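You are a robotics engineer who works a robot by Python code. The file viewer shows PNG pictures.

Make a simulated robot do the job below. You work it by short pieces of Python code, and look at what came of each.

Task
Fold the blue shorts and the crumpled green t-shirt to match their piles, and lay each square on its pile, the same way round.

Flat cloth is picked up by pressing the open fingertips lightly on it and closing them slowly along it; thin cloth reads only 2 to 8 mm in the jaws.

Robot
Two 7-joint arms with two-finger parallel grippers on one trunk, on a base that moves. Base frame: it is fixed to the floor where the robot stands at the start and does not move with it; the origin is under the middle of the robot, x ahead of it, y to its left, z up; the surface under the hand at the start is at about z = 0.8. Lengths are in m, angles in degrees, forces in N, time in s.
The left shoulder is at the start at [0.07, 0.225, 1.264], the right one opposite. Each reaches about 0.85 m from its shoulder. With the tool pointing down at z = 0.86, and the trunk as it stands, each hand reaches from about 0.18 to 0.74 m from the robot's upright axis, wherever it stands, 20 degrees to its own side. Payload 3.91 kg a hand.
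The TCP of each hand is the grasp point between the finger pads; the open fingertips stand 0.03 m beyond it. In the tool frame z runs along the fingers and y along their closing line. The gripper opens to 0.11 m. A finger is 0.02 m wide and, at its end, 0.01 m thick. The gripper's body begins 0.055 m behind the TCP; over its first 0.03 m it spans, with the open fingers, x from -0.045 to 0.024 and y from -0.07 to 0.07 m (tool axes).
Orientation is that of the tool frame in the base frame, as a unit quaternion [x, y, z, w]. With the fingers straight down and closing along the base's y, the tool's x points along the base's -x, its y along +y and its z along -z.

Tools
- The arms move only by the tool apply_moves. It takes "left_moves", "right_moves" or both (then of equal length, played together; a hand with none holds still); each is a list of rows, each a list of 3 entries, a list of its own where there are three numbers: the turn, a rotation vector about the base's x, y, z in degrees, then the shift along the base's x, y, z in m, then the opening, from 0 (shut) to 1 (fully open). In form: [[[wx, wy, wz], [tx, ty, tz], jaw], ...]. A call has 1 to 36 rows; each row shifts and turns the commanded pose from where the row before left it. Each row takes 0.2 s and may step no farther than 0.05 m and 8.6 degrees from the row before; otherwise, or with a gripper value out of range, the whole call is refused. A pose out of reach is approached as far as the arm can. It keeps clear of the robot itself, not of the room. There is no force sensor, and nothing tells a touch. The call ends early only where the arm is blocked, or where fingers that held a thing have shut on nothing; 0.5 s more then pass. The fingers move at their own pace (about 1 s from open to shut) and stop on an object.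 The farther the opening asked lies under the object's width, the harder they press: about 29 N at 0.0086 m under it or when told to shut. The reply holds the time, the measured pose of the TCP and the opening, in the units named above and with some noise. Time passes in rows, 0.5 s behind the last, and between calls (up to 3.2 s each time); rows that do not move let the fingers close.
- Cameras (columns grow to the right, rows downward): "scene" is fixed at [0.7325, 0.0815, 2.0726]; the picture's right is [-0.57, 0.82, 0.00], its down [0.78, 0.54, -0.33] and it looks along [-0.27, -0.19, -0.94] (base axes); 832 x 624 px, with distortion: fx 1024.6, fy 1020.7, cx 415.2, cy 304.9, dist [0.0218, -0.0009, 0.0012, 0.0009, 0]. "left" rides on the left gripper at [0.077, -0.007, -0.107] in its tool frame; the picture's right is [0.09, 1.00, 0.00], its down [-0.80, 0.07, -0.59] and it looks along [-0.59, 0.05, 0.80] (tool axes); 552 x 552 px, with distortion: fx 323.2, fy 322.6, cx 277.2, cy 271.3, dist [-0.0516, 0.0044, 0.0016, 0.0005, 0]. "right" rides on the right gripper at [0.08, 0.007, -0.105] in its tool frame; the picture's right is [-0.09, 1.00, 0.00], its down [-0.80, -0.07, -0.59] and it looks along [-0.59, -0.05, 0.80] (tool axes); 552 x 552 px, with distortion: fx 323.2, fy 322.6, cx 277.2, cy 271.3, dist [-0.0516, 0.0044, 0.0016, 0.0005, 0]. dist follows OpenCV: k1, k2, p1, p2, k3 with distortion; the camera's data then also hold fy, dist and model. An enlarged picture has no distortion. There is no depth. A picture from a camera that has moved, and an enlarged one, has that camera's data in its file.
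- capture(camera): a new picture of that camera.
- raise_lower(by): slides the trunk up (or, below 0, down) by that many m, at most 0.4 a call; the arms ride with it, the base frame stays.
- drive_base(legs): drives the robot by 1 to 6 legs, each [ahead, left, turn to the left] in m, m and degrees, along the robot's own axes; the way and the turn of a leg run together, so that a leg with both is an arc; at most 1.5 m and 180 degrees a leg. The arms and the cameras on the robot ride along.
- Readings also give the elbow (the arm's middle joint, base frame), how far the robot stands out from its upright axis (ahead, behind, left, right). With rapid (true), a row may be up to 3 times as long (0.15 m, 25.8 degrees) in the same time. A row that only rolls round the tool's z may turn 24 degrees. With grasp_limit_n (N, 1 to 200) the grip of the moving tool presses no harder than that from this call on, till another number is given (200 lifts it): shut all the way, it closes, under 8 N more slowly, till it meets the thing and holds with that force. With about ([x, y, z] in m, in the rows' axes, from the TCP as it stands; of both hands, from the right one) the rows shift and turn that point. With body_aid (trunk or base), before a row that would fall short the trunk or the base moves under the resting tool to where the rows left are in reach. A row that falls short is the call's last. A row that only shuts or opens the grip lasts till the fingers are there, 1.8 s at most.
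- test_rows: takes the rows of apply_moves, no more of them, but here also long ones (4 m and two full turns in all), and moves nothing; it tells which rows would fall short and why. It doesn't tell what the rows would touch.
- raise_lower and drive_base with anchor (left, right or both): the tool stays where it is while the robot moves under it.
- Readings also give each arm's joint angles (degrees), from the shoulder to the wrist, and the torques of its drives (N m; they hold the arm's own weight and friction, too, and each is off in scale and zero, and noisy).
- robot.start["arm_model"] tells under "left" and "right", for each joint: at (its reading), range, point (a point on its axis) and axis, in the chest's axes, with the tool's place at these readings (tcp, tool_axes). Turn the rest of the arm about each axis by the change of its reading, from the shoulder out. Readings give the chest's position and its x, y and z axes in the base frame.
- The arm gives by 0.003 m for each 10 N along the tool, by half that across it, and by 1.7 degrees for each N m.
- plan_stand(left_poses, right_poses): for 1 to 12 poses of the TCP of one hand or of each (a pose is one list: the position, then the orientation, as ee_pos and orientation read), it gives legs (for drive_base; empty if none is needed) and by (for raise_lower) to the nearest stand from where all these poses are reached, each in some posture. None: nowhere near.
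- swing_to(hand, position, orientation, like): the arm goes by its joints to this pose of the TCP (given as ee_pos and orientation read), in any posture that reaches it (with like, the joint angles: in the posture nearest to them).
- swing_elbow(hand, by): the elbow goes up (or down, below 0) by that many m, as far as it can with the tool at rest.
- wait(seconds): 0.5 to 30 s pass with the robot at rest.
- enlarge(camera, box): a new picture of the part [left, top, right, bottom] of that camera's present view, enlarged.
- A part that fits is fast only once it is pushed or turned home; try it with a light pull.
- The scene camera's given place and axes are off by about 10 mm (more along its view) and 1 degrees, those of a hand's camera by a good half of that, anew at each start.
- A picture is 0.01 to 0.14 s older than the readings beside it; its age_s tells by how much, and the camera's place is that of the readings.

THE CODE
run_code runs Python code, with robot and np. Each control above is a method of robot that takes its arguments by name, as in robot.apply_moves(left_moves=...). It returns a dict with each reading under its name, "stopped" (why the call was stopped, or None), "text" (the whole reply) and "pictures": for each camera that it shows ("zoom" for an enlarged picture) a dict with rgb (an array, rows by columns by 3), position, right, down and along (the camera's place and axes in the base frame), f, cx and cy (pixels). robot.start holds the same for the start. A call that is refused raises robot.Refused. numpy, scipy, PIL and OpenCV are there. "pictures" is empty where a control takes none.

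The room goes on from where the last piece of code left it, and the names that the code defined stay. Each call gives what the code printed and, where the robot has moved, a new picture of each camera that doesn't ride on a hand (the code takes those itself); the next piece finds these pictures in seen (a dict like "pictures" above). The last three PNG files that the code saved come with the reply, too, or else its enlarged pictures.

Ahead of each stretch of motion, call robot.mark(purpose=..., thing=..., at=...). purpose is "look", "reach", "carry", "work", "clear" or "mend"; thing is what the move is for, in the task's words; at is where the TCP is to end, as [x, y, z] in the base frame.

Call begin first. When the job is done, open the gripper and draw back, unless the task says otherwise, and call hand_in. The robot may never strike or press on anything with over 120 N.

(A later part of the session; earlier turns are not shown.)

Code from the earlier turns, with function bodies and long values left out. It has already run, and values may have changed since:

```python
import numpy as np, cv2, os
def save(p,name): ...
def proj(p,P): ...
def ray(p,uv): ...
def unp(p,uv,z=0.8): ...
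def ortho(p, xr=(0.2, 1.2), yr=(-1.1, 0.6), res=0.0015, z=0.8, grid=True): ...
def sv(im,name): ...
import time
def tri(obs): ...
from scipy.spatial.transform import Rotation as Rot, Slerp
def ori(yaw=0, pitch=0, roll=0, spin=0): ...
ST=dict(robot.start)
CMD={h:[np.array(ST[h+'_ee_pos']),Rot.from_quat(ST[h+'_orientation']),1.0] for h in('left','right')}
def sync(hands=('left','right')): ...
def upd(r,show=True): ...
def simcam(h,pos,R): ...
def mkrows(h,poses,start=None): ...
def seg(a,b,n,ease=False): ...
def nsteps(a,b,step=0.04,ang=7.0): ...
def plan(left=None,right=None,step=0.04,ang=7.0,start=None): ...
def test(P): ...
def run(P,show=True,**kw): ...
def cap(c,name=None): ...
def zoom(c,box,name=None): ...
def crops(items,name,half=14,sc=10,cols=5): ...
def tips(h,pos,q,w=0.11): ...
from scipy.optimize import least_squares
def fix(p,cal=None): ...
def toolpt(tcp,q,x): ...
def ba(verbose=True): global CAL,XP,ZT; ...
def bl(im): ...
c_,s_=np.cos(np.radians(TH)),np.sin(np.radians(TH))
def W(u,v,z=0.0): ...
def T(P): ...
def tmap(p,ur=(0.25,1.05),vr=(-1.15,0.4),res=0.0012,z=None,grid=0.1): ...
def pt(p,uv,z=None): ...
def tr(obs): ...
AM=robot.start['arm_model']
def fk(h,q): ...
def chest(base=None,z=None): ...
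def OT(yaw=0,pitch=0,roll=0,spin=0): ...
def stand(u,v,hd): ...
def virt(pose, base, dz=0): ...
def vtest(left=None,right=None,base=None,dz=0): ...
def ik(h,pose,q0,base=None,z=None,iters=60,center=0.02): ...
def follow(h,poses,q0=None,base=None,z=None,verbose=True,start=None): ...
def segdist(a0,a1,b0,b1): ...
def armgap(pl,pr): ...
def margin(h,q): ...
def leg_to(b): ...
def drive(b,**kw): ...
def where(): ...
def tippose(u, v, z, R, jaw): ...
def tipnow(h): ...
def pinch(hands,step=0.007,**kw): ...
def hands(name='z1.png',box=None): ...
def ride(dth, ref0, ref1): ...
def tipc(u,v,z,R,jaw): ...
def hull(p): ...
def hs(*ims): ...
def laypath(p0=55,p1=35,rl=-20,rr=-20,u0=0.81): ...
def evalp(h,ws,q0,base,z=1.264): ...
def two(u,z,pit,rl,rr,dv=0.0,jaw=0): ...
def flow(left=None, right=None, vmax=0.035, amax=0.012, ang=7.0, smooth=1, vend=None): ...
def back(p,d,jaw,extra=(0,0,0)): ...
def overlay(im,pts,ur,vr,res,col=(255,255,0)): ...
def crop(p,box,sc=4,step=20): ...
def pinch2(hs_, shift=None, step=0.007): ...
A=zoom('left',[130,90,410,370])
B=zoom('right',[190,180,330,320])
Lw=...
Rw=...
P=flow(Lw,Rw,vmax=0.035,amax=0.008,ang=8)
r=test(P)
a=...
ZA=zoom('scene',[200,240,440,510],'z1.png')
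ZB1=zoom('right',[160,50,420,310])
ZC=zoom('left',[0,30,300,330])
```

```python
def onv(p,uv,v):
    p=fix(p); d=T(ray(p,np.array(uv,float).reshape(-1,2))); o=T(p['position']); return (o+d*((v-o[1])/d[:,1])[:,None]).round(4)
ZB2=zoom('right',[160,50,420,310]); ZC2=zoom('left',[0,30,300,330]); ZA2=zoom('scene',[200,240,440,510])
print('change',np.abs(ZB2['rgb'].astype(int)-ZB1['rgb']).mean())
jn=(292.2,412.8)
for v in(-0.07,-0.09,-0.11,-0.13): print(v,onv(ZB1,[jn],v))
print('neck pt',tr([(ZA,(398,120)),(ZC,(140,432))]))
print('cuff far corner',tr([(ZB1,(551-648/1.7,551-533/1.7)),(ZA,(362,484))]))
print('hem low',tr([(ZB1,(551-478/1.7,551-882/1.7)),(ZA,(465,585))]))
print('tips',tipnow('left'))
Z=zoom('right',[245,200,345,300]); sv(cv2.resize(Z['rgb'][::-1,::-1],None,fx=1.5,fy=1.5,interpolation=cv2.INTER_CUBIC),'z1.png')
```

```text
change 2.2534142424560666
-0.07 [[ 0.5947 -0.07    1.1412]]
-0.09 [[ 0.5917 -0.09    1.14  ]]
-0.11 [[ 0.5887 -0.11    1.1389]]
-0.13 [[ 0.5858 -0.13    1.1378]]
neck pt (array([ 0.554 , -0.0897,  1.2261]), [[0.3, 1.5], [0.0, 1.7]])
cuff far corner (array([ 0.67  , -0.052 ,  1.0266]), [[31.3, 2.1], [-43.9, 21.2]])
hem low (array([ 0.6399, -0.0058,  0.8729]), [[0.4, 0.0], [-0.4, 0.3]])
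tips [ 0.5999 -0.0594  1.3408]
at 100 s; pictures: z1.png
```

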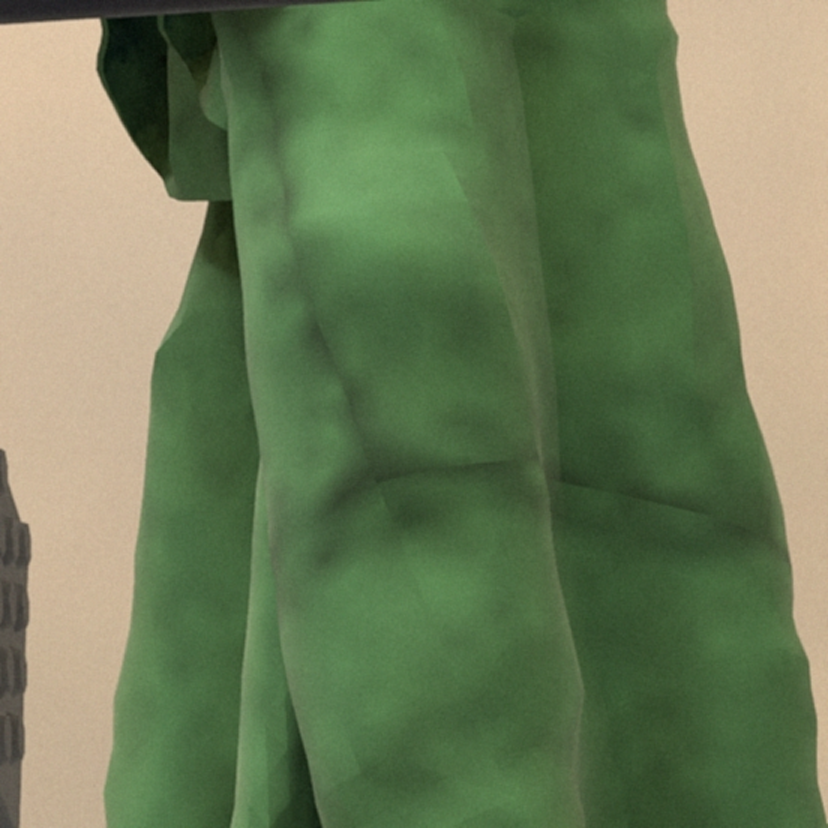

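```python
ZJ0=Z; JJ=0.062/0.11
RA=OT(-5,6,66,90)
p=tipc(0.588,-0.175,1.15,RA,JJ); print(vtest(right=[p,tipc(0.592,-0.07,1.14,RA,JJ)]))
robot.mark(purpose='reach',thing='green t-shirt',at=W(0.59,-0.10,1.15).tolist())
run(flow(right=[p],vmax=0.04,amax=0.015),show=False); where()
b=cap('right'); ZJ1=zoom('right',[180,130,400,350]); sv(hs(b['rgb'][::-1,::-1],ZJ1['rgb'][::-1,::-1]),'z1.png')
```

```text
every row is in reach
left [ 0.5747 -0.0559  1.3565] cmd [ 0.5747 -0.0573  1.3559] w 0.0029 elb [0.2  0.2  1.42] tq [11.19, -3.78, 7.91, -4.47, 1.11, -0.74, -0.1]
right [ 0.5844 -0.2023  1.162 ] cmd [ 0.5843 -0.2022  1.1621] w 0.0633 elb [ 0.37 -0.67  1.24] tq [14.45, 0.58, 10.36, 0.22, 1.64, 0.18, 0.08]
at 102 s; pictures: scene, z1.png
```

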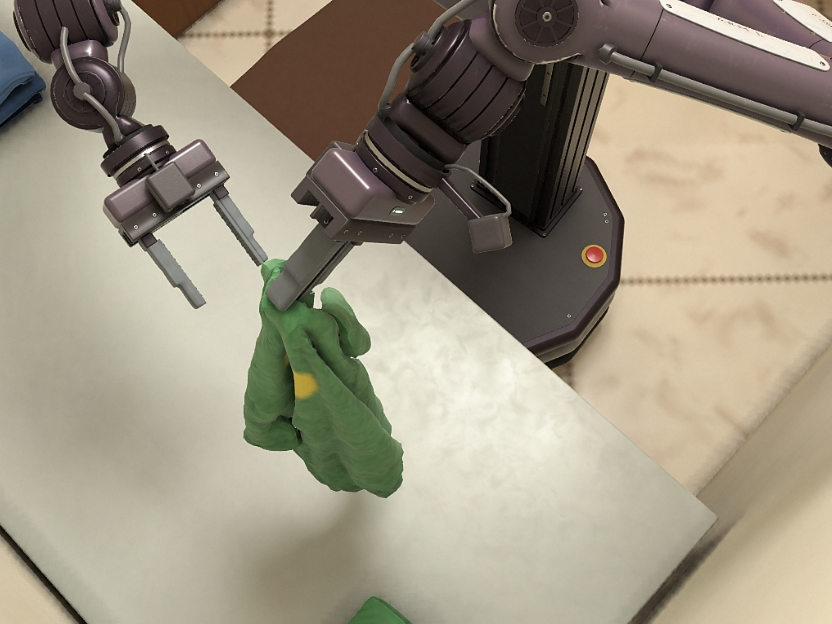

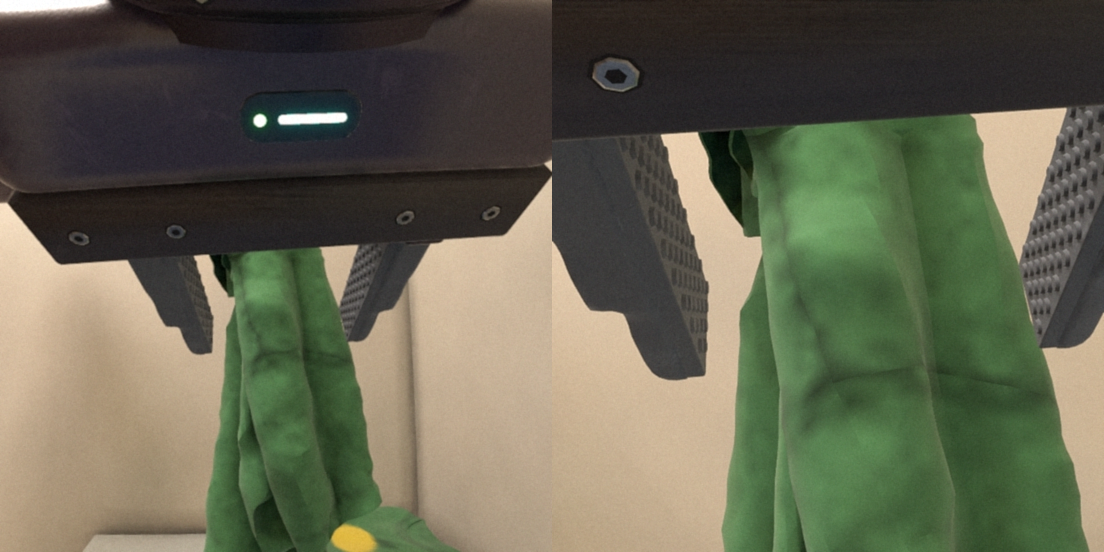

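```python
def vmap(p,v,ur,zr,res=0.0005):
    p=fix(p); us=np.arange(ur[0],ur[1],res); zs=np.arange(zr[1],zr[0],-res); U,Zz=np.meshgrid(us,zs)
    uv=proj(p,np.stack([c_*U-s_*v,s_*U+c_*v,Zz],-1)).astype(np.float32)
    return cv2.remap(p['rgb'],uv[...,0],uv[...,1],cv2.INTER_LINEAR)
def hp(im):
    g=im[...,1].astype(np.float32); return cv2.GaussianBlur(g,(0,0),1.5)-cv2.GaussianBlur(g,(0,0),10)
for v in np.arange(-0.14,-0.03,0.01):
    c=onv(ZJ0,[jn0:=(551-378/1.5,551-482/1.5)],v)[0]
    A=hp(vmap(ZJ0,v,(c[0]-0.02,c[0]+0.035),(c[2]-0.04,c[2]+0.055)))[10:-10,16:-20]
    B=hp(vmap(ZJ1,v,(c[0]-0.03,c[0]+0.045),(c[2]-0.05,c[2]+0.065)))
    m=cv2.matchTemplate(B,A,cv2.TM_CCOEFF_NORMED); _,mx,_,loc=cv2.minMaxLoc(m)
    print(round(v,3),c,round(mx,3),(np.array(loc)-[36,30])*0.5)
print(tr([(ZJ0,jn0),(ZJ1,(551-280,551-380))]),tr([(ZJ0,(551-540/1.5,551-460/1.5)),(ZJ1,(551-372,551-368))]),tr([(ZJ0,(551-790/1.5,551-555/1.5)),(ZJ1,(551-500,551-400))]))
ZA3=zoom('scene',[220,240,400,470]); im=ZA3['rgb'].copy()
for v in(-0.13,-0.11,-0.09,-0.07):
    for uv in((280,380),(372,368),(500,400)):
        c=onv(ZJ1,[(551-uv[0],551-uv[1])],v)[0]; q=proj(fix(ZA3),W(*c)); cv2.circle(im,tuple(int(x) for x in q),2,(255,0,0),-1); cv2.putText(im,str(v),tuple(int(x) for x in q),0,0.35,(255,255,0))
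sv(im,'z1.png')
```

```text
-0.14 [ 0.5834 -0.14    1.1358] 0.712 [ 1.  -0.5]
-0.13 [ 0.5849 -0.13    1.1363] 0.863 [0.5 0. ]
-0.12 [ 0.5864 -0.12    1.1369] 0.944 [0. 1.]
-0.11 [ 0.5878 -0.11    1.1374] 0.968 [-0.5  1.5]
-0.1 [ 0.5893 -0.1     1.1379] 0.962 [-1.  2.]
-0.09 [ 0.5908 -0.09    1.1385] 0.94 [-1.5  2.5]
-0.08 [ 0.5922 -0.08    1.139 ] 0.913 [-2.  3.]
-0.07 [ 0.5937 -0.07    1.1395] 0.884 [-2.5  4. ]
-0.06 [ 0.5952 -0.06    1.1401] 0.861 [-3.   4.5]
-0.05 [ 0.5966 -0.05    1.1406] 0.835 [-3.5  5. ]
-0.04 [ 0.5981 -0.04    1.1411] 0.806 [-4.   5.5]
-0.03 [ 0.5996 -0.03    1.1417] 0.781 [-5.   6.5]
(array([ 0.5846, -0.1306,  1.1365]), [[1.1, 1.0], [-0.9, -0.9]]) (array([ 0.605 , -0.1459,  1.1402]), [[1.2, 0.1], [-1.1, -0.0]]) (array([ 0.6679, -0.0626,  1.1319]), [[2.3, -1.9], [-1.7, 1.5]])
at 102 s; pictures: z1.png
```

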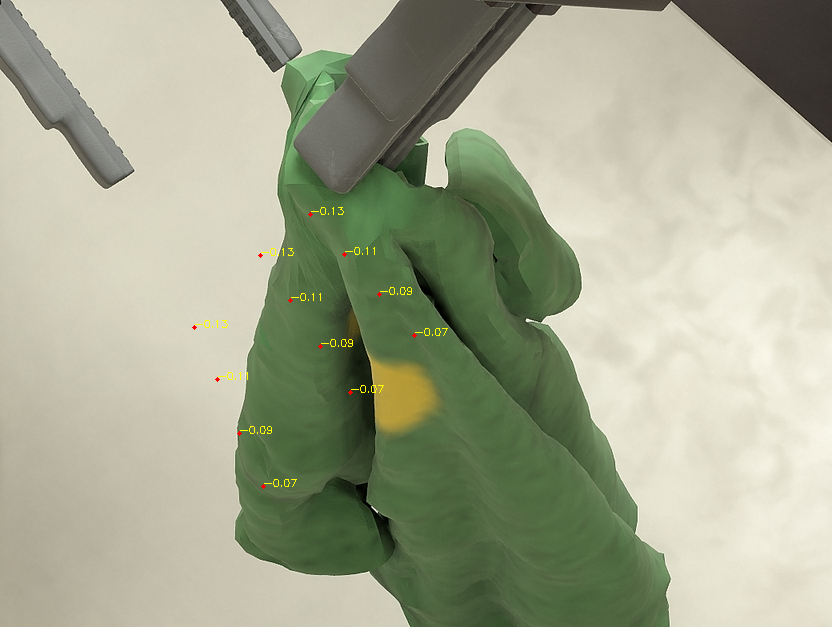

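```python
JJ=0.05/0.11; RA=OT(-2,4,68,90)
run(plan(right=[tipc(0.588,-0.125,1.146,RA,JJ),tipc(0.589,-0.086,1.140,RA,JJ)],step=[0.025,0.013]),show=False)
a=zoom('right',[170,100,410,340])
pinch2(('right',),step=0.012); where()
b=zoom('right',[170,100,410,340]); sv(hs(a['rgb'][::-1,::-1],b['rgb'][::-1,::-1]),'z1.png')
```

```text
left [ 0.5746 -0.0554  1.3565] cmd [ 0.5747 -0.0573  1.3559] w 0.0029 elb [0.2  0.2  1.42] tq [11.21, -3.74, 7.9, -5.07, 1.17, -0.75, -0.1]
right [ 0.588  -0.1136  1.151 ] cmd [ 0.5872 -0.1138  1.1512] w 0.0047 elb [ 0.41 -0.6   1.23] tq [16.12, 0.34, 10.15, 0.87, 1.64, 0.07, 0.11]
at 116 s; pictures: scene, z1.png
```

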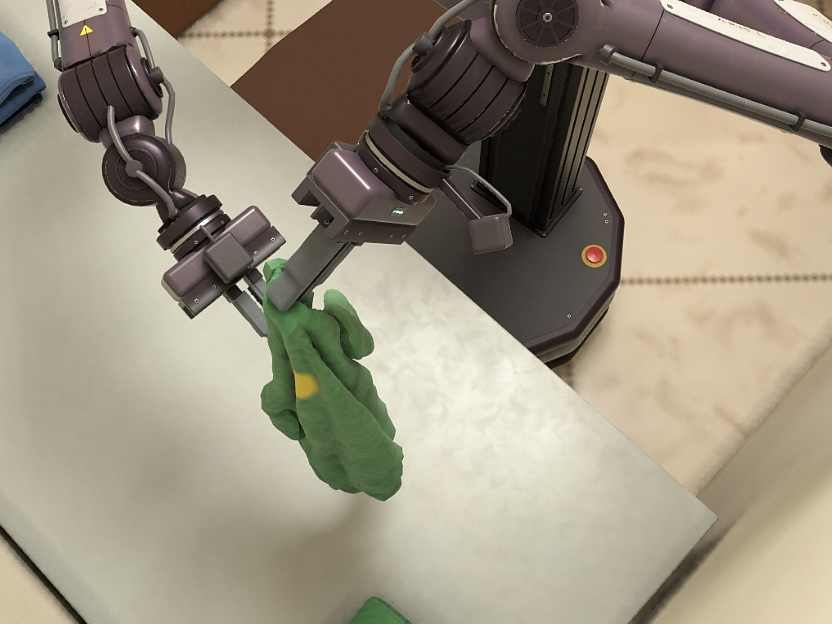

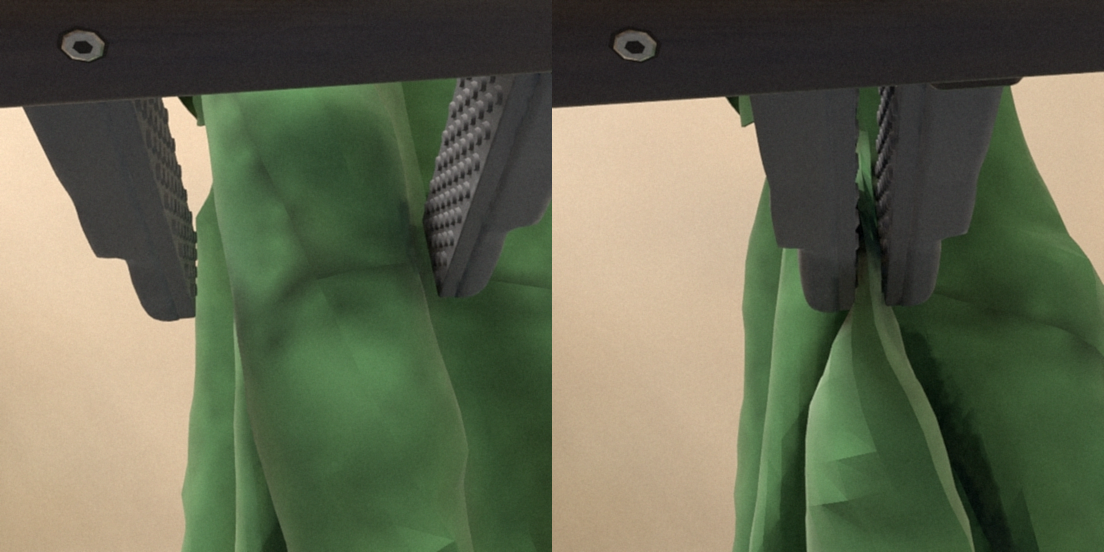

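```python
Lw=[];Rw=[]
for k,(ang,zl,vl) in enumerate(((30,1.325,-0.065),(60,1.305,-0.075),(90,1.29,-0.085))):
    f=(k+1)/3; rad=0.196+0.006*f
    Lw.append(tipc(0.60,vl,zl,OT(-6+6*f,58-8*f,-8*f,-90),0))
    Rw.append(tipc(0.59+0.01*f,vl-rad*np.sin(np.radians(ang)),zl-rad*np.cos(np.radians(ang)),OT(-2+2*f,4+46*f,68-56*f,90),0))
P=flow(Lw,Rw,vmax=0.03,amax=0.008,ang=7); print(len(P['left'])); r=test(P)
if 'every row' in r['text']:
    robot.mark(purpose='work',thing='green t-shirt',at=Rw[-1][0].tolist())
    run(P,show=False); where(); a,b=hands()
```

```text
14
every row is in reach
left [ 0.5778 -0.0808  1.3098] cmd [ 0.5772 -0.0808  1.3091] w 0.0029 elb [0.22 0.19 1.41] tq [12.54, -2.74, 7.79, -5.04, 0.74, -0.6, -0.07]
right [ 0.578  -0.2929  1.3076] cmd [ 0.5775 -0.2932  1.3089] w 0.0047 elb [ 0.33 -0.63  1.44] tq [11.33, 0.14, 7.15, -4.79, 0.36, -0.89, 0.05]
at 121 s; pictures: scene, z1.png
```

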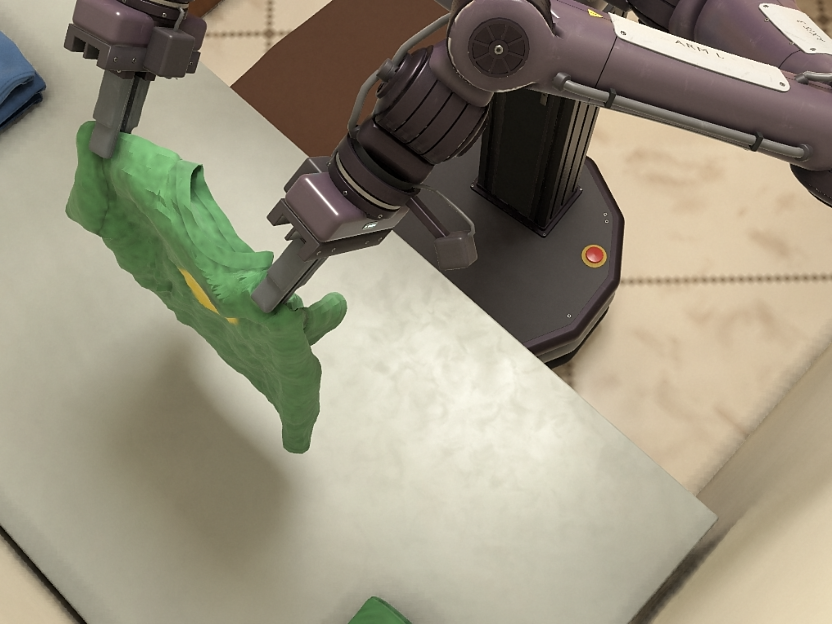

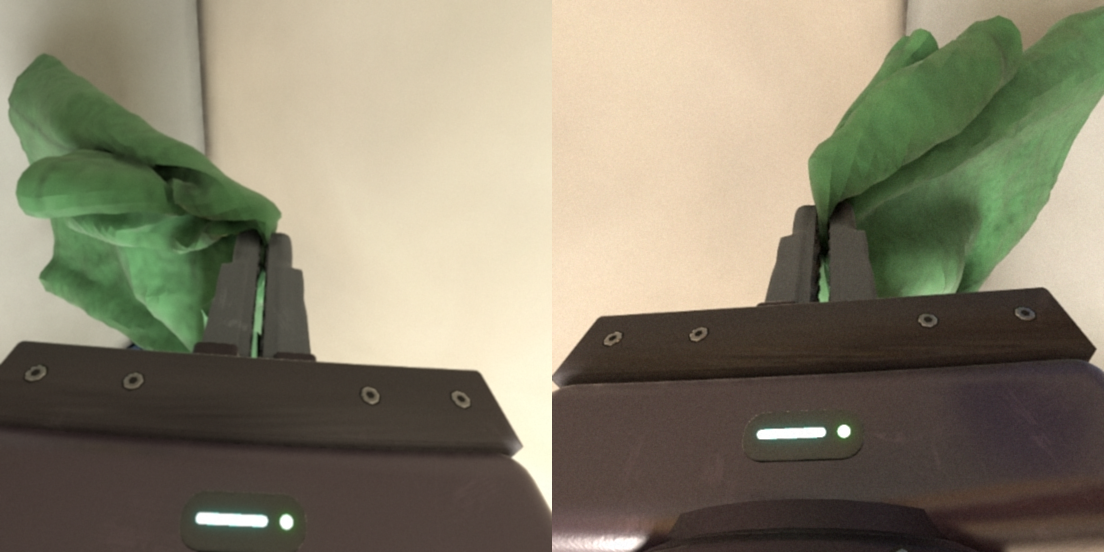

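```python
ZA=zoom('scene',[40,100,380,470],'z1.png')
a=zoom('left',[0,30,330,360]); b=zoom('right',[230,0,552,322]); sv(cv2.resize(hs(a['rgb'],b['rgb']),None,fx=1.3,fy=1.3,interpolation=cv2.INTER_CUBIC),'z2.png')
```

```text
at 121 s; pictures: z1.png, z2.png
```

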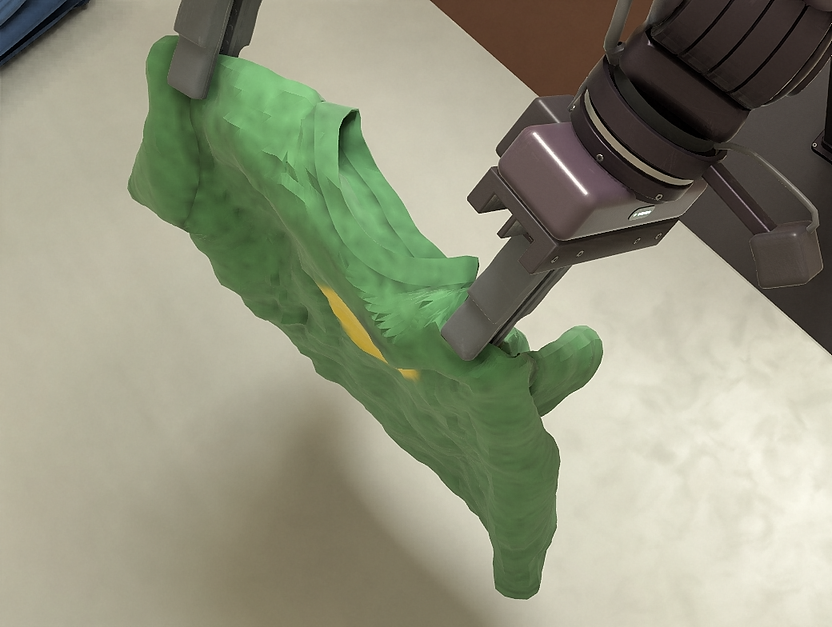

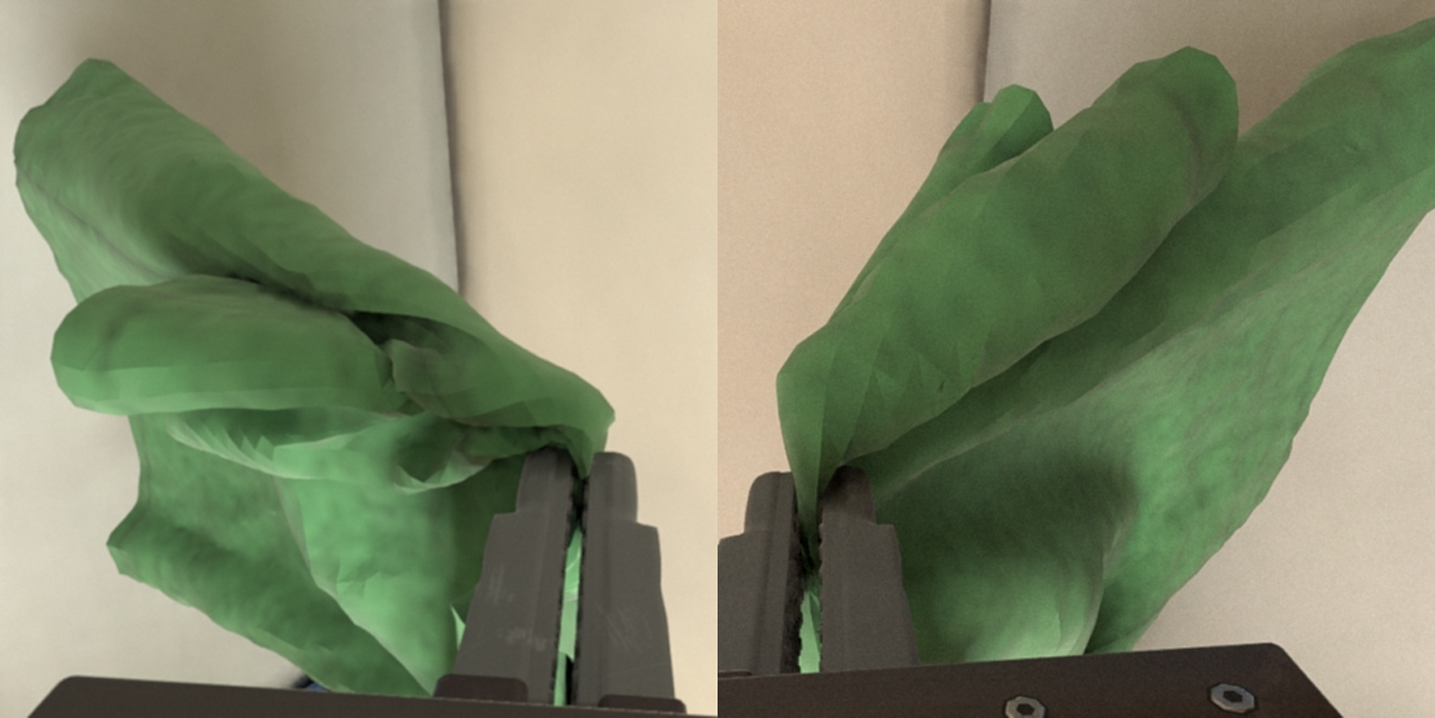

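```python
def odir(d,cam):
    # fingers along d, camera side (tool x) toward cam; table axes
    z=W(*d); z/=np.linalg.norm(z); x=W(*cam); x=x-z*(x@z); x/=np.linalg.norm(x)
    return Rot.from_matrix(np.stack([x,np.cross(z,x),z],1))
def az(a,r=1.0): return np.array([r*np.cos(np.radians(a)),r*np.sin(np.radians(a)),0])
def lean(azim,tilt): return az(azim,np.sin(np.radians(tilt)))+[0,0,-np.cos(np.radians(tilt))]
def pair(uc,vc,z,phi,dl,dr,sep=0.206):
    # phi: azimuth from the right hand to the left hand
    e=az(phi); c=np.array([uc,vc,z]); L=c+e*sep/2; R=c-e*sep/2
    return tipc(*L,odir(lean(*dl),e),0),tipc(*R,odir(lean(*dr),-e),0)
path=[pair(0.60,-0.14,1.285,60,(-15,50),(15,50)),pair(0.60,-0.06,1.28,30,(-10,48),(35,48)),pair(0.60,0.0,1.27,0,(-10,46),(50,48)),
      pair(0.60,-0.04,1.21,0,(-12,44),(50,45)),pair(0.60,-0.25,1.03,0,(-30,35),(45,30)),pair(0.60,-0.43,0.875,0,(-30,28),(50,22)),pair(0.60,-0.50,0.82,0,(-15,25),(55,22))]
print(vtest([p[0] for p in path],[p[1] for p in path]))
a=follow('left',[p[0] for p in path]); c=follow('right',[p[1] for p in path]); print([float(round(armgap(x[1],y[1]),3)) for x,y in zip(a,c)])
```

```text
left hand would fall short: row 5, 6, 7 (row 5: the arm would meet the other arm; short by 0.144 m and 8.0 degrees; no clear posture reaches the last pose from here; it does with the base 0.0 m ahead and -0.2 to the left; with body_aid the robot looks for a place from which the rows are in reach)
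right hand would fall short: row 3, 4, 5, 6 (row 3: joint 5, 7 at its end (1 is at the shoulder); short by 0.077 m and 32.0 degrees; another posture of the arm reaches the last pose; with body_aid the robot looks for a place from which the rows are in reach)
   left [ 0.63 -0.04  1.3 ] err 0.000 0.0 worst 0.000 [ 130.   49. -102.  101.  -61.    1.   27.] elb [0.23 0.19 1.4 ] j5 [0.43 0.01 1.47]
   left [ 0.67 -0.    1.3 ] err 0.000 0.0 worst 0.000 [ 130.   45. -107.   90.  -60.    4.   -4.] elb [0.24 0.18 1.41] j5 [0.47 0.03 1.48]
   left [0.68 0.   1.29] err 0.000 0.0 worst 0.000 [ 132.   42. -113.   86.  -57.    7.  -42.] elb [0.25 0.17 1.42] j5 [0.49 0.03 1.47]
   left [ 0.68 -0.04  1.23] err 0.000 0.0 worst 0.000 [ 125.   40. -112.   90.  -54.    3.  -38.] elb [0.27 0.17 1.4 ] j5 [0.5  0.   1.42]
   left [ 0.69 -0.24  1.05] err 0.000 0.0 worst 0.000 [ 103.   13. -109.   76.  -47.   -1.  -25.] elb [0.37 0.05 1.32] j5 [ 0.56 -0.16  1.27]
   left [ 0.69 -0.42  0.9 ] err 0.025 2.2 worst 0.032 [  56.  -21.  -45.   33.  -31.  -51. -101.] elb [ 0.33 -0.13  1.12] j5 [ 0.57 -0.29  1.09]
   left [ 0.69 -0.5   0.85] err 0.098 6.7 worst 0.120 [  50.  -21.  -56.   34.  -22.  -51. -101.] elb [ 0.32 -0.13  1.1 ] j5 [ 0.53 -0.31  1.04]
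   right [ 0.53 -0.24  1.3 ] err 0.000 0.0 worst 0.000 [136.  26. -91. 115. -82.  -4. 115.] elb [ 0.34 -0.57  1.47] j5 [ 0.33 -0.29  1.48]
   right [ 0.49 -0.12  1.3 ] err 0.000 0.0 worst 0.000 [129.  16. -85. 107. -74.  -4. 166.] elb [ 0.37 -0.52  1.45] j5 [ 0.34 -0.24  1.48]
   right [ 0.48 -0.02  1.29] err 0.025 10.7 worst 0.060 [ 84.  -6. -47.  87. -82. -38. 170.] elb [ 0.43 -0.41  1.25] j5 [ 0.44 -0.19  1.44]
   right [ 0.48 -0.06  1.23] err 0.023 10.9 worst 0.061 [ 76.   3. -50.  98. -82. -36. 170.] elb [ 0.43 -0.45  1.21] j5 [ 0.44 -0.23  1.39]
   right [ 0.49 -0.26  1.06] err 0.006 3.1 worst 0.060 [ 69.  40. -63. 123. -82. -24. 170.] elb [ 0.38 -0.64  1.19] j5 [ 0.43 -0.37  1.28]
   right [ 0.49 -0.44  0.9 ] err 0.000 0.0 worst 0.000 [ 49.  69. -68. 118. -58. -18. 135.] elb [ 0.26 -0.74  1.19] j5 [ 0.44 -0.53  1.14]
   right [ 0.49 -0.51  0.85] err 0.000 0.0 worst 0.000 [ 42.  76. -70. 109. -46. -10. 120.] elb [ 0.23 -0.76  1.2 ] j5 [ 0.44 -0.6   1.09]
[0.213, 0.18, 0.133, 0.141, 0.177, 0.182, 0.187]
at 121 s; pictures: scene
```

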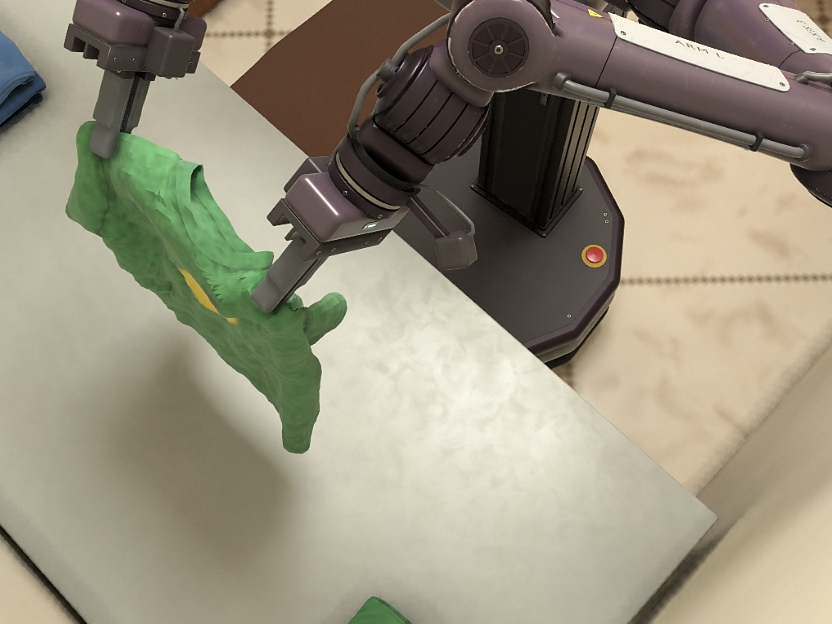

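```python
def fastfk(h):
    m=AM[h]; Pn=np.array(m['point']); Ax=np.array(m['axis']); Ax/=np.linalg.norm(Ax,axis=1,keepdims=True)
    Ks=[np.array([[0,-a[2],a[1]],[a[2],0,-a[0]],[-a[1],a[0],0]]) for a in Ax]; K2=[K@K for K in Ks]; at=np.array(m['at']); tcp=np.array(m['tcp']); TA=np.array(m['tool_axes']).T; I=np.eye(3)
    def f(q):
        d=np.radians(np.asarray(q)-at); s=np.sin(d); c=1-np.cos(d); R=I; t=np.zeros(3); pts=np.empty((7,3)); axs=np.empty((7,3))
        for i in range(7):
            pts[i]=R@Pn[i]+t; axs[i]=R@Ax[i]; Ri=I+s[i]*Ks[i]+c[i]*K2[i]; R=R@Ri; t=pts[i]-R@Pn[i]
        return R@tcp+t,R@TA,pts,axs
    return f
FK={h:fastfk(h) for h in AM}
def fk(h,q): return FK[h](q)
LIM={h:np.array(AM[h]['range']) for h in AM}
def solve2(base,z,tl,tr_,el,er,q0=None,wtw=1.0,tiltmax=(60,60),twmax=35,extra=None):
    # both fingertips at given places; closing line about across e; free lean; soft limits, arm gap, wall
    c,A=chest(base,z); q0=np.array(q0 if q0 is not None else ST['left_joint angles']+ST['right_joint angles'],float)
    lo=np.concatenate([LIM['left'][:,0],LIM['right'][:,0]])+6; hi=np.concatenate([LIM['left'][:,1],LIM['right'][:,1]])-6
    lo[3]=lo[10]=25; hi[1]=hi[8]=78
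    def parts(x):
        o=[]
        for k,h in enumerate(('left','right')):
            p,R,pts,_=fk(h,x[7*k:7*k+7]); o.append((c+A@p,A@R,c+np.vstack([pts,p])@A.T))
        return o
    def res(x):
        o=parts(x); r=[]
        for (p,R,pts),t,e,tm in zip(o,(tl,tr_),(el,er),tiltmax):
            r+=list((p+R[:,2]*0.03-t)/0.002)
            y=np.cross([0,0,-1],e); tw=np.degrees(np.arcsin(np.clip(R[:,1]@e,-1,1)))
            r.append(tw/30*wtw); r.append(max(0,abs(tw)-twmax)/2); r.append(max(0,0.3-R[:,1]@y)*20)
            ti=np.degrees(np.arccos(-R[2,2])); r.append(ti/120); r.append(max(0,ti-tm)/2)
        r.append(max(0,0.19-armgap(o[0][2],o[1][2]))/0.01); r.append(max(0,T(o[0][2][3])[1]-0.22)/0.01); r.append(max(0,-0.97-T(o[1][2][3])[1])/0.01)
        r+=list((x-q0)/200)
        return np.array(r)
    s=least_squares(res,np.clip(q0,lo+1,hi-1),bounds=(lo,hi),max_nfev=60,x_scale=10); o=parts(s.x)
    return s.x,s.cost,o
def desc(o):
    out=[]
    for p,R,pts in o:
        d=T(R[:,2]); x=T(R[:,0]); out.append('lean az%.0f t%.0f cam az%.0f elb%s'%(np.degrees(np.arctan2(d[1],d[0])),np.degrees(np.arccos(-d[2])),np.degrees(np.arctan2(x[1],x[0])),T(pts[3]).round(2)))
    return ' | '.join(out)+' gap %.3f'%armgap(o[0][2],o[1][2])
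t0=time.time()
for st in((0.10,-0.27,-15),(0.10,-0.22,-25),(0.05,-0.25,-20),(0.14,-0.25,-20),(0.08,-0.18,-30)):
    b=stand(*st); q=None; print(st)
    for (v,z,tm) in((-0.01,1.26,75),(-0.26,1.03,55),(-0.50,0.82,40)):
        q,cost,o=solve2(b,1.264,W(0.703,v,z),W(0.497,v,z),W(1,0),W(-1,0),q0=q,tiltmax=(tm,tm)); print('   %.2f'%cost,desc(o))
print(time.time()-t0)
```

```text
(0.1, -0.27, -15)
   3.07 lean az-60 t46 cam az16 elb[0.33 0.2  1.33] | lean az51 t76 cam az-49 elb[ 0.38 -0.52  1.4 ] gap 0.180
   1.96 lean az-68 t22 cam az2 elb[0.48 0.06 1.36] | lean az17 t57 cam az-89 elb[ 0.31 -0.61  1.07] gap 0.226
   0.16 lean az-59 t27 cam az5 elb[ 0.51 -0.17  1.21] | lean az-20 t26 cam az-175 elb[ 0.17 -0.68  1.03] gap 0.206
(0.1, -0.22, -25)
   79.46 lean az-97 t90 cam az-6 elb[0.44 0.19 1.31] | lean az52 t77 cam az-48 elb[ 0.36 -0.53  1.3 ] gap 0.169
   0.29 lean az-145 t20 cam az-4 elb[ 0.54 -0.03  1.37] | lean az51 t43 cam az167 elb[ 0.26 -0.67  1.18] gap 0.228
   0.11 lean az-78 t24 cam az2 elb[ 0.53 -0.16  1.21] | lean az2 t11 cam az179 elb[ 0.23 -0.69  1.16] gap 0.209
(0.05, -0.25, -20)
   1.25 lean az-52 t44 cam az18 elb[0.32 0.2  1.33] | lean az45 t75 cam az-57 elb[ 0.31 -0.5   1.39] gap 0.189
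   0.25 lean az-60 t19 cam az2 elb[0.46 0.03 1.37] | lean az40 t39 cam az168 elb[ 0.28 -0.65  1.21] gap 0.215
   0.13 lean az-54 t31 cam az8 elb[ 0.47 -0.17  1.2 ] | lean az-19 t11 cam az-180 elb[ 0.25 -0.68  1.18] gap 0.191
(0.14, -0.25, -20)
   99.01 lean az-97 t90 cam az-7 elb[0.44 0.19 1.31] | lean az57 t78 cam az-42 elb[ 0.4  -0.54  1.39] gap 0.155
   0.30 lean az-152 t21 cam az-4 elb[ 0.56 -0.03  1.38] | lean az10 t53 cam az165 elb[ 0.31 -0.64  1.08] gap 0.240
   0.15 lean az-86 t19 cam az0 elb[ 0.55 -0.18  1.22] | lean az-29 t39 cam az-167 elb[ 0.19 -0.72  1.09] gap 0.222
(0.08, -0.18, -30)
   99.79 lean az-100 t93 cam az-12 elb[0.45 0.2  1.31] | lean az87 t50 cam az179 elb[ 0.31 -0.45  1.35] gap 0.189
   0.10 lean az-152 t19 cam az-3 elb[ 0.53 -0.05  1.37] | lean az66 t4 cam az180 elb[ 0.3  -0.5   1.35] gap 0.200
   0.12 lean az-78 t25 cam az2 elb[ 0.5  -0.17  1.2 ] | lean az-74 t2 cam az180 elb[ 0.26 -0.6   1.25] gap 0.190
5.858459234237671
at 121 s; pictures: none, as the robot has not moved
```

```python
b5=stand(0.05,-0.25,-22)
def pose_of(o,jaw=0): return [(p,Rot.from_matrix(R),jaw) for p,R,pts in o]
keys=[(0.60,-0.15,1.285,60,62),(0.60,-0.09,1.28,30,66),(0.60,-0.04,1.265,0,70),(0.60,-0.07,1.21,0,68),(0.60,-0.17,1.12,0,60),(0.60,-0.28,1.02,0,50),(0.60,-0.45,0.875,0,40),(0.60,-0.52,0.82,0,35)]
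qs=np.concatenate([follow(h,[tuple(CMD[h])],base=b5,z=1.264,verbose=False)[0][0] for h in('left','right')])
path=[]; q=qs
for uc,vc,z,phi,tm in keys:
    e=az(phi); c=np.array([uc,vc,z])
    q,cost,o=solve2(b5,1.264,W(*(c+e*0.103)),W(*(c-e*0.103)),W(*e),W(*-e),q0=q,tiltmax=(tm,tm)); print('%.2f'%cost,desc(o),q[7:].round()); path.append(pose_of(o))
cur=[(CMD['left'][0],CMD['left'][1],0),(CMD['right'][0],CMD['right'][1],0)]
print(vtest([cur[0]]+[p[0] for p in path],[cur[1]]+[p[1] for p in path],b5))
```

```text
156.09 lean az6 t84 cam az93 elb[0.34 0.19 1.33] | lean az96 t62 cam az-156 elb[ 0.3  -0.59  1.33] gap 0.178 [100.   3. -69.  58. -73.  49. 104.]
90.09 lean az10 t77 cam az89 elb[0.34 0.19 1.33] | lean az92 t67 cam az-173 elb[ 0.32 -0.58  1.26] gap 0.099 [ 87.  -1. -57.  75. -65.  28. 141.]
0.36 lean az-60 t46 cam az16 elb[0.34 0.19 1.33] | lean az81 t50 cam az176 elb[ 0.32 -0.49  1.34] gap 0.198 [105. -17. -67.  68. -63.  17. 166.]
0.08 lean az-43 t23 cam az5 elb[0.37 0.14 1.4 ] | lean az78 t38 cam az176 elb[ 0.32 -0.49  1.36] gap 0.197 [107. -17. -73.  69. -68.  17. 166.]
0.03 lean az-46 t10 cam az1 elb[0.43 0.04 1.42] | lean az63 t19 cam az177 elb[ 0.31 -0.5   1.37] gap 0.190 [110. -13. -86.  76. -75.  17. 165.]
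0.02 lean az-82 t11 cam az0 elb[ 0.48 -0.03  1.37] | lean az36 t7 cam az179 elb[ 0.31 -0.54  1.34] gap 0.190 [106.  -6. -98.  83. -75.  13. 160.]
0.06 lean az-73 t22 cam az2 elb[ 0.49 -0.14  1.25] | lean az-3 t3 cam az180 elb[ 0.29 -0.63  1.28] gap 0.190 [  95.   11. -115.   85.  -65.    5.  143.]
0.04 lean az-63 t27 cam az5 elb[ 0.46 -0.2   1.2 ] | lean az23 t5 cam az180 elb[ 0.27 -0.67  1.26] gap 0.190 [  90.   19. -121.   82.  -54.    3.  133.]
left hand would fall short: row 1, 2 (row 1: joint 1, 5 at its end (1 is at the shoulder); short by 0.06 m and 7.0 degrees; another posture of the arm reaches the last pose; with body_aid the robot looks for a place from which the rows are in reach)
at 121 s; pictures: scene
```

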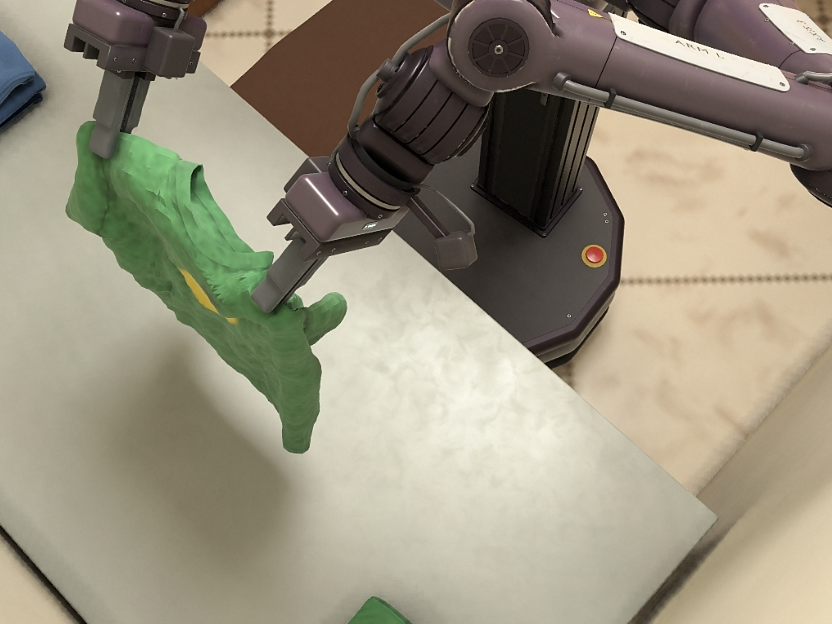

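```python
a=cap('left'); S9=cap('scene'); print('hem corner',tr([(S9,(297,452)),(a,(46,54))]))
K0=pair(0.61,-0.14,1.26,40,(-28,46),(42,46))
KS=[pair(0.605,-0.035,1.225,0,(-52,38),(78,45)),pair(0.605,-0.06,1.175,0,(-48,30),(76,38)),pair(0.605,-0.16,1.09,0,(-50,22),(66,25)),
    pair(0.605,-0.28,0.985,0,(-62,18),(45,13)),pair(0.605,-0.425,0.865,0,(-68,20),(15,7)),pair(0.605,-0.495,0.818,0,(-60,22),(20,6))]
print(vtest([K0[0]],[K0[1]]))
print(vtest([K0[0]]+[virt(p[0],b5) for p in [K0]+KS],[K0[1]]+[virt(p[1],b5) for p in [K0]+KS]))
a0=follow('left',[K0[0]]); c0=follow('right',[K0[1]])
a=follow('left',[K0[0]]+[p[0] for p in KS],q0=a0[-1][0],base=b5,z=1.264); c=follow('right',[K0[1]]+[p[1] for p in KS],q0=c0[-1][0],base=b5,z=1.264); print([float(round(armgap(x[1],y[1]),3)) for x,y in zip(a0+a,c0+c)])
```

```text
hem corner (array([ 0.6466, -0.0604,  0.9385]), [[1.3, 1.0], [1.0, 1.9]])
every row is in reach
every row is in reach
   left [ 0.67 -0.06  1.28] err 0.000 0.0 worst 0.000 [ 125.   42. -104.   88.  -55.   13.    6.] elb [0.26 0.17 1.4 ] j5 [0.49 0.01 1.46]
   right [ 0.52 -0.22  1.28] err 0.000 0.0 worst 0.000 [124.  38. -85. 118. -69.   1. 145.] elb [ 0.36 -0.63  1.41] j5 [ 0.37 -0.35  1.46]
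   left [ 0.67 -0.06  1.28] err 0.000 0.0 worst 0.000 [ 140.   84. -101.  109.  -81.    2.    4.] elb [0.34 0.19 1.3 ] j5 [0.5  0.02 1.46]
   left [ 0.7  -0.02  1.25] err 0.000 0.0 worst 0.000 [ 149.   79. -121.   86.  -82.   23.  -49.] elb [0.35 0.19 1.32] j5 [0.58 0.08 1.46]
   left [ 0.7  -0.05  1.2 ] err 0.000 0.0 worst 0.000 [ 143.   75. -123.   91.  -79.   19.  -46.] elb [0.37 0.17 1.33] j5 [0.59 0.03 1.43]
   left [ 0.7  -0.15  1.12] err 0.000 0.0 worst 0.000 [ 127.   60. -123.   93.  -67.   16.  -32.] elb [0.42 0.12 1.35] j5 [ 0.62 -0.09  1.36]
   left [ 0.7  -0.27  1.01] err 0.000 0.0 worst 0.000 [ 108.   40. -120.   81.  -56.   16.  -22.] elb [0.48 0.01 1.33] j5 [ 0.65 -0.21  1.26]
   left [ 0.7  -0.42  0.89] err 0.000 0.0 worst 0.000 [  88.   14. -117.   53.  -46.   15.  -19.] elb [ 0.49 -0.13  1.24] j5 [ 0.65 -0.34  1.14]
   left [ 0.7  -0.49  0.85] err 0.000 0.0 worst 0.000 [  78.   -5. -121.   26.  -42.   18.  -20.] elb [ 0.45 -0.21  1.19] j5 [ 0.63 -0.41  1.09]
   right [ 0.52 -0.22  1.28] err 0.000 0.0 worst 0.000 [121.   9. -83.  98. -56.   6. 132.] elb [ 0.26 -0.61  1.42] j5 [ 0.37 -0.35  1.46]
   right [ 0.5  -0.06  1.25] err 0.000 0.0 worst 0.000 [106. -19. -73.  68. -60.  16. 170.] elb [ 0.32 -0.48  1.35] j5 [ 0.44 -0.23  1.43]
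   right [ 0.5  -0.08  1.2 ] err 0.000 0.0 worst 0.000 [105. -18. -77.  70. -63.  15. 168.] elb [ 0.32 -0.48  1.34] j5 [ 0.44 -0.23  1.41]
   right [ 0.5  -0.17  1.12] err 0.000 0.0 worst 0.000 [102.  -9. -85.  81. -69.  10. 165.] elb [ 0.32 -0.53  1.33] j5 [ 0.44 -0.27  1.36]
   right [ 0.5  -0.28  1.01] err 0.000 0.0 worst 0.000 [ 98.  -1. -97.  88. -71.   3. 158.] elb [ 0.32 -0.57  1.3 ] j5 [ 0.45 -0.33  1.27]
   right [ 0.5  -0.43  0.89] err 0.000 0.0 worst 0.000 [  89.   12. -110.   86.  -64.   -3.  143.] elb [ 0.29 -0.64  1.26] j5 [ 0.47 -0.44  1.16]
   right [ 0.5  -0.5   0.85] err 0.000 0.0 worst 0.000 [  85.   18. -114.   81.  -59.   -2.  132.] elb [ 0.27 -0.66  1.23] j5 [ 0.48 -0.51  1.11]
[0.216, 0.216, 0.194, 0.195, 0.201, 0.205, 0.202, 0.18]
at 121 s; pictures: scene
```

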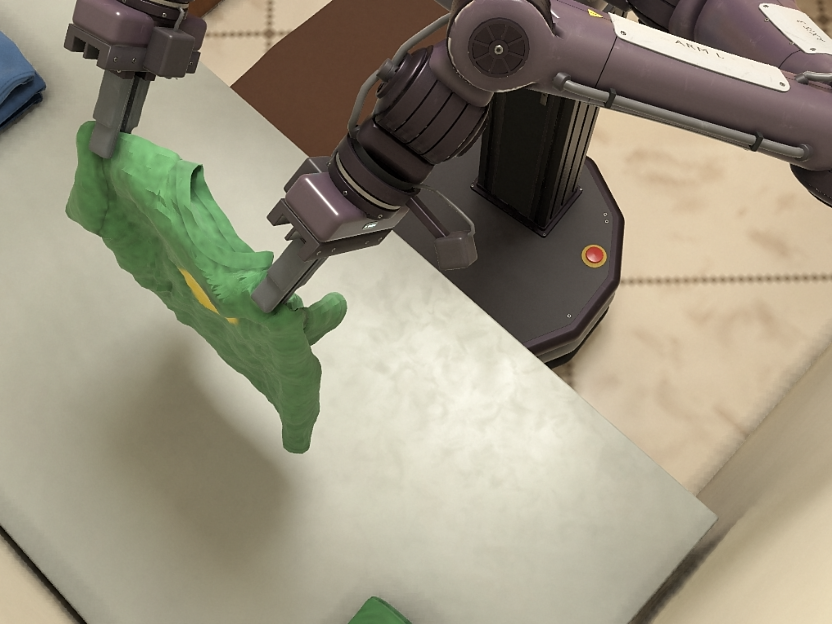

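```python
K0=pair(0.635,-0.15,1.235,30,(-35,42),(48,42))
KS[0]=pair(0.61,-0.04,1.21,0,(-52,36),(78,43)); KS[1]=pair(0.61,-0.065,1.16,0,(-48,29),(76,36)); KS[2]=pair(0.61,-0.16,1.075,0,(-50,22),(66,24))
KS[3]=pair(0.61,-0.28,0.97,0,(-62,18),(45,13)); KS[4]=pair(0.61,-0.42,0.86,0,(-68,20),(15,7)); KS[5]=pair(0.61,-0.485,0.818,0,(-60,22),(20,6))
t=vtest([K0[0]]+[virt(p[0],b5) for p in [K0]+KS],[K0[1]]+[virt(p[1],b5) for p in [K0]+KS]); print(t)
if 'every row' in t:
    robot.mark(purpose='work',thing='green t-shirt',at=KS[-1][1][0].tolist())
    r=run(flow([K0[0]],[K0[1]],vmax=0.03,amax=0.008,ang=7),show=False)
    if not r['stopped']:
        r=drive(b5,anchor='both'); where()
        P=flow([KS[0][0]],[KS[0][1]],vmax=0.025,amax=0.006,ang=6); r=test(P)
        if 'every row' in r['text']:
            run(P,show=False); where(); a,b=hands()
```

```text
every row is in reach
t 129.6 stopped None base [0.0097, -0.258, -32.2] chest [0.0149, -0.2571, 1.2659]
  left [0.684, -0.2119, 1.2572] [0.91, 0.207, 0.189, 0.307] w 0.0029 q [140.6, 78.1, -111.0, 101.0, -74.3, 7.6, -6.1] elb [0.391, 0.111, 1.3239]
  right [0.4896, -0.3073, 1.2563] [-0.116, 0.927, 0.181, 0.306] w 0.0047 q [121.2, 6.5, -88.2, 93.4, -52.7, 12.9, 146.1] elb [0.158, -0.634, 1.422]
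stand [ 0.053 -0.253  0.   ] -22.5 out [0.58, 0.26, 0.58, 0.29]
left [ 0.7099 -0.0935  1.2572] cmd [ 0.7099 -0.0935  1.2572] w 0.0029 elb [0.37 0.18 1.32] tq [9.41, -9.13, 9.03, -2.28, 1.51, -0.37, -0.08]
right [ 0.5344 -0.2203  1.2563] cmd [ 0.5344 -0.2203  1.2563] w 0.0047 elb [ 0.26 -0.6   1.42] tq [13.22, 4.16, 8.88, -4.16, 0.84, -0.26, 0.13]
every row is in reach
left [ 0.7014 -0.028   1.2347] cmd [ 0.7021 -0.0261  1.2343] w 0.0029 elb [0.36 0.18 1.31] tq [9.94, -10.46, 8.92, -1.08, 1.41, 0.06, -0.1]
right [ 0.5018 -0.0618  1.2323] cmd [ 0.5027 -0.06    1.2319] w 0.0047 elb [ 0.32 -0.49  1.36] tq [12.16, 4.73, 9.06, -1.57, 1.32, 0.08, 0.12]
at 134 s; pictures: scene, z1.png
```

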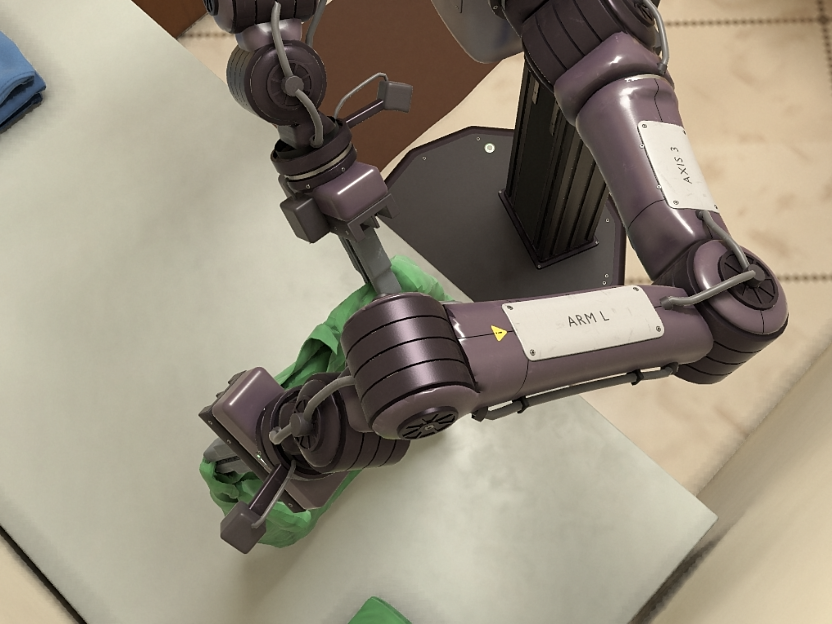

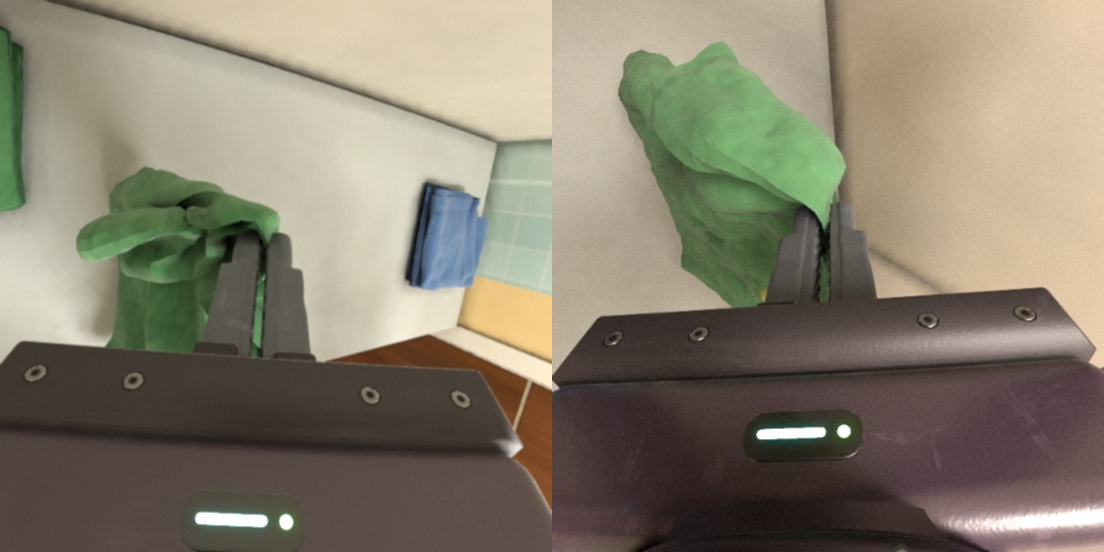

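```python
P=flow([p[0] for p in KS[1:]],[p[1] for p in KS[1:]],vmax=0.038,amax=0.012,ang=7,vend=0.008); print(len(P['left'])); r=test(P)
if 'every row' in r['text']:
    run(P,show=False); where(); a,b=hands()
    S=cap('scene'); sv(tmap(S,ur=(0.3,0.95),vr=(-0.65,0.1),res=0.0009,z=0.808,grid=0.05),'z2.png')
```

```text
20
every row is in reach
left [ 0.7066 -0.4771  0.8461] cmd [ 0.7074 -0.4753  0.8458] w 0.0029 elb [ 0.47 -0.19  1.21] tq [20.35, -0.65, 4.83, -3.61, 0.8, -0.17, -0.03]
right [ 0.5041 -0.4876  0.8477] cmd [ 0.5041 -0.4861  0.8478] w 0.0036 elb [ 0.28 -0.65  1.26] tq [15.92, 0.53, 6.92, -0.6, -0.11, -0.16, 0.09]
at 139 s; pictures: scene, z1.png, z2.png
```

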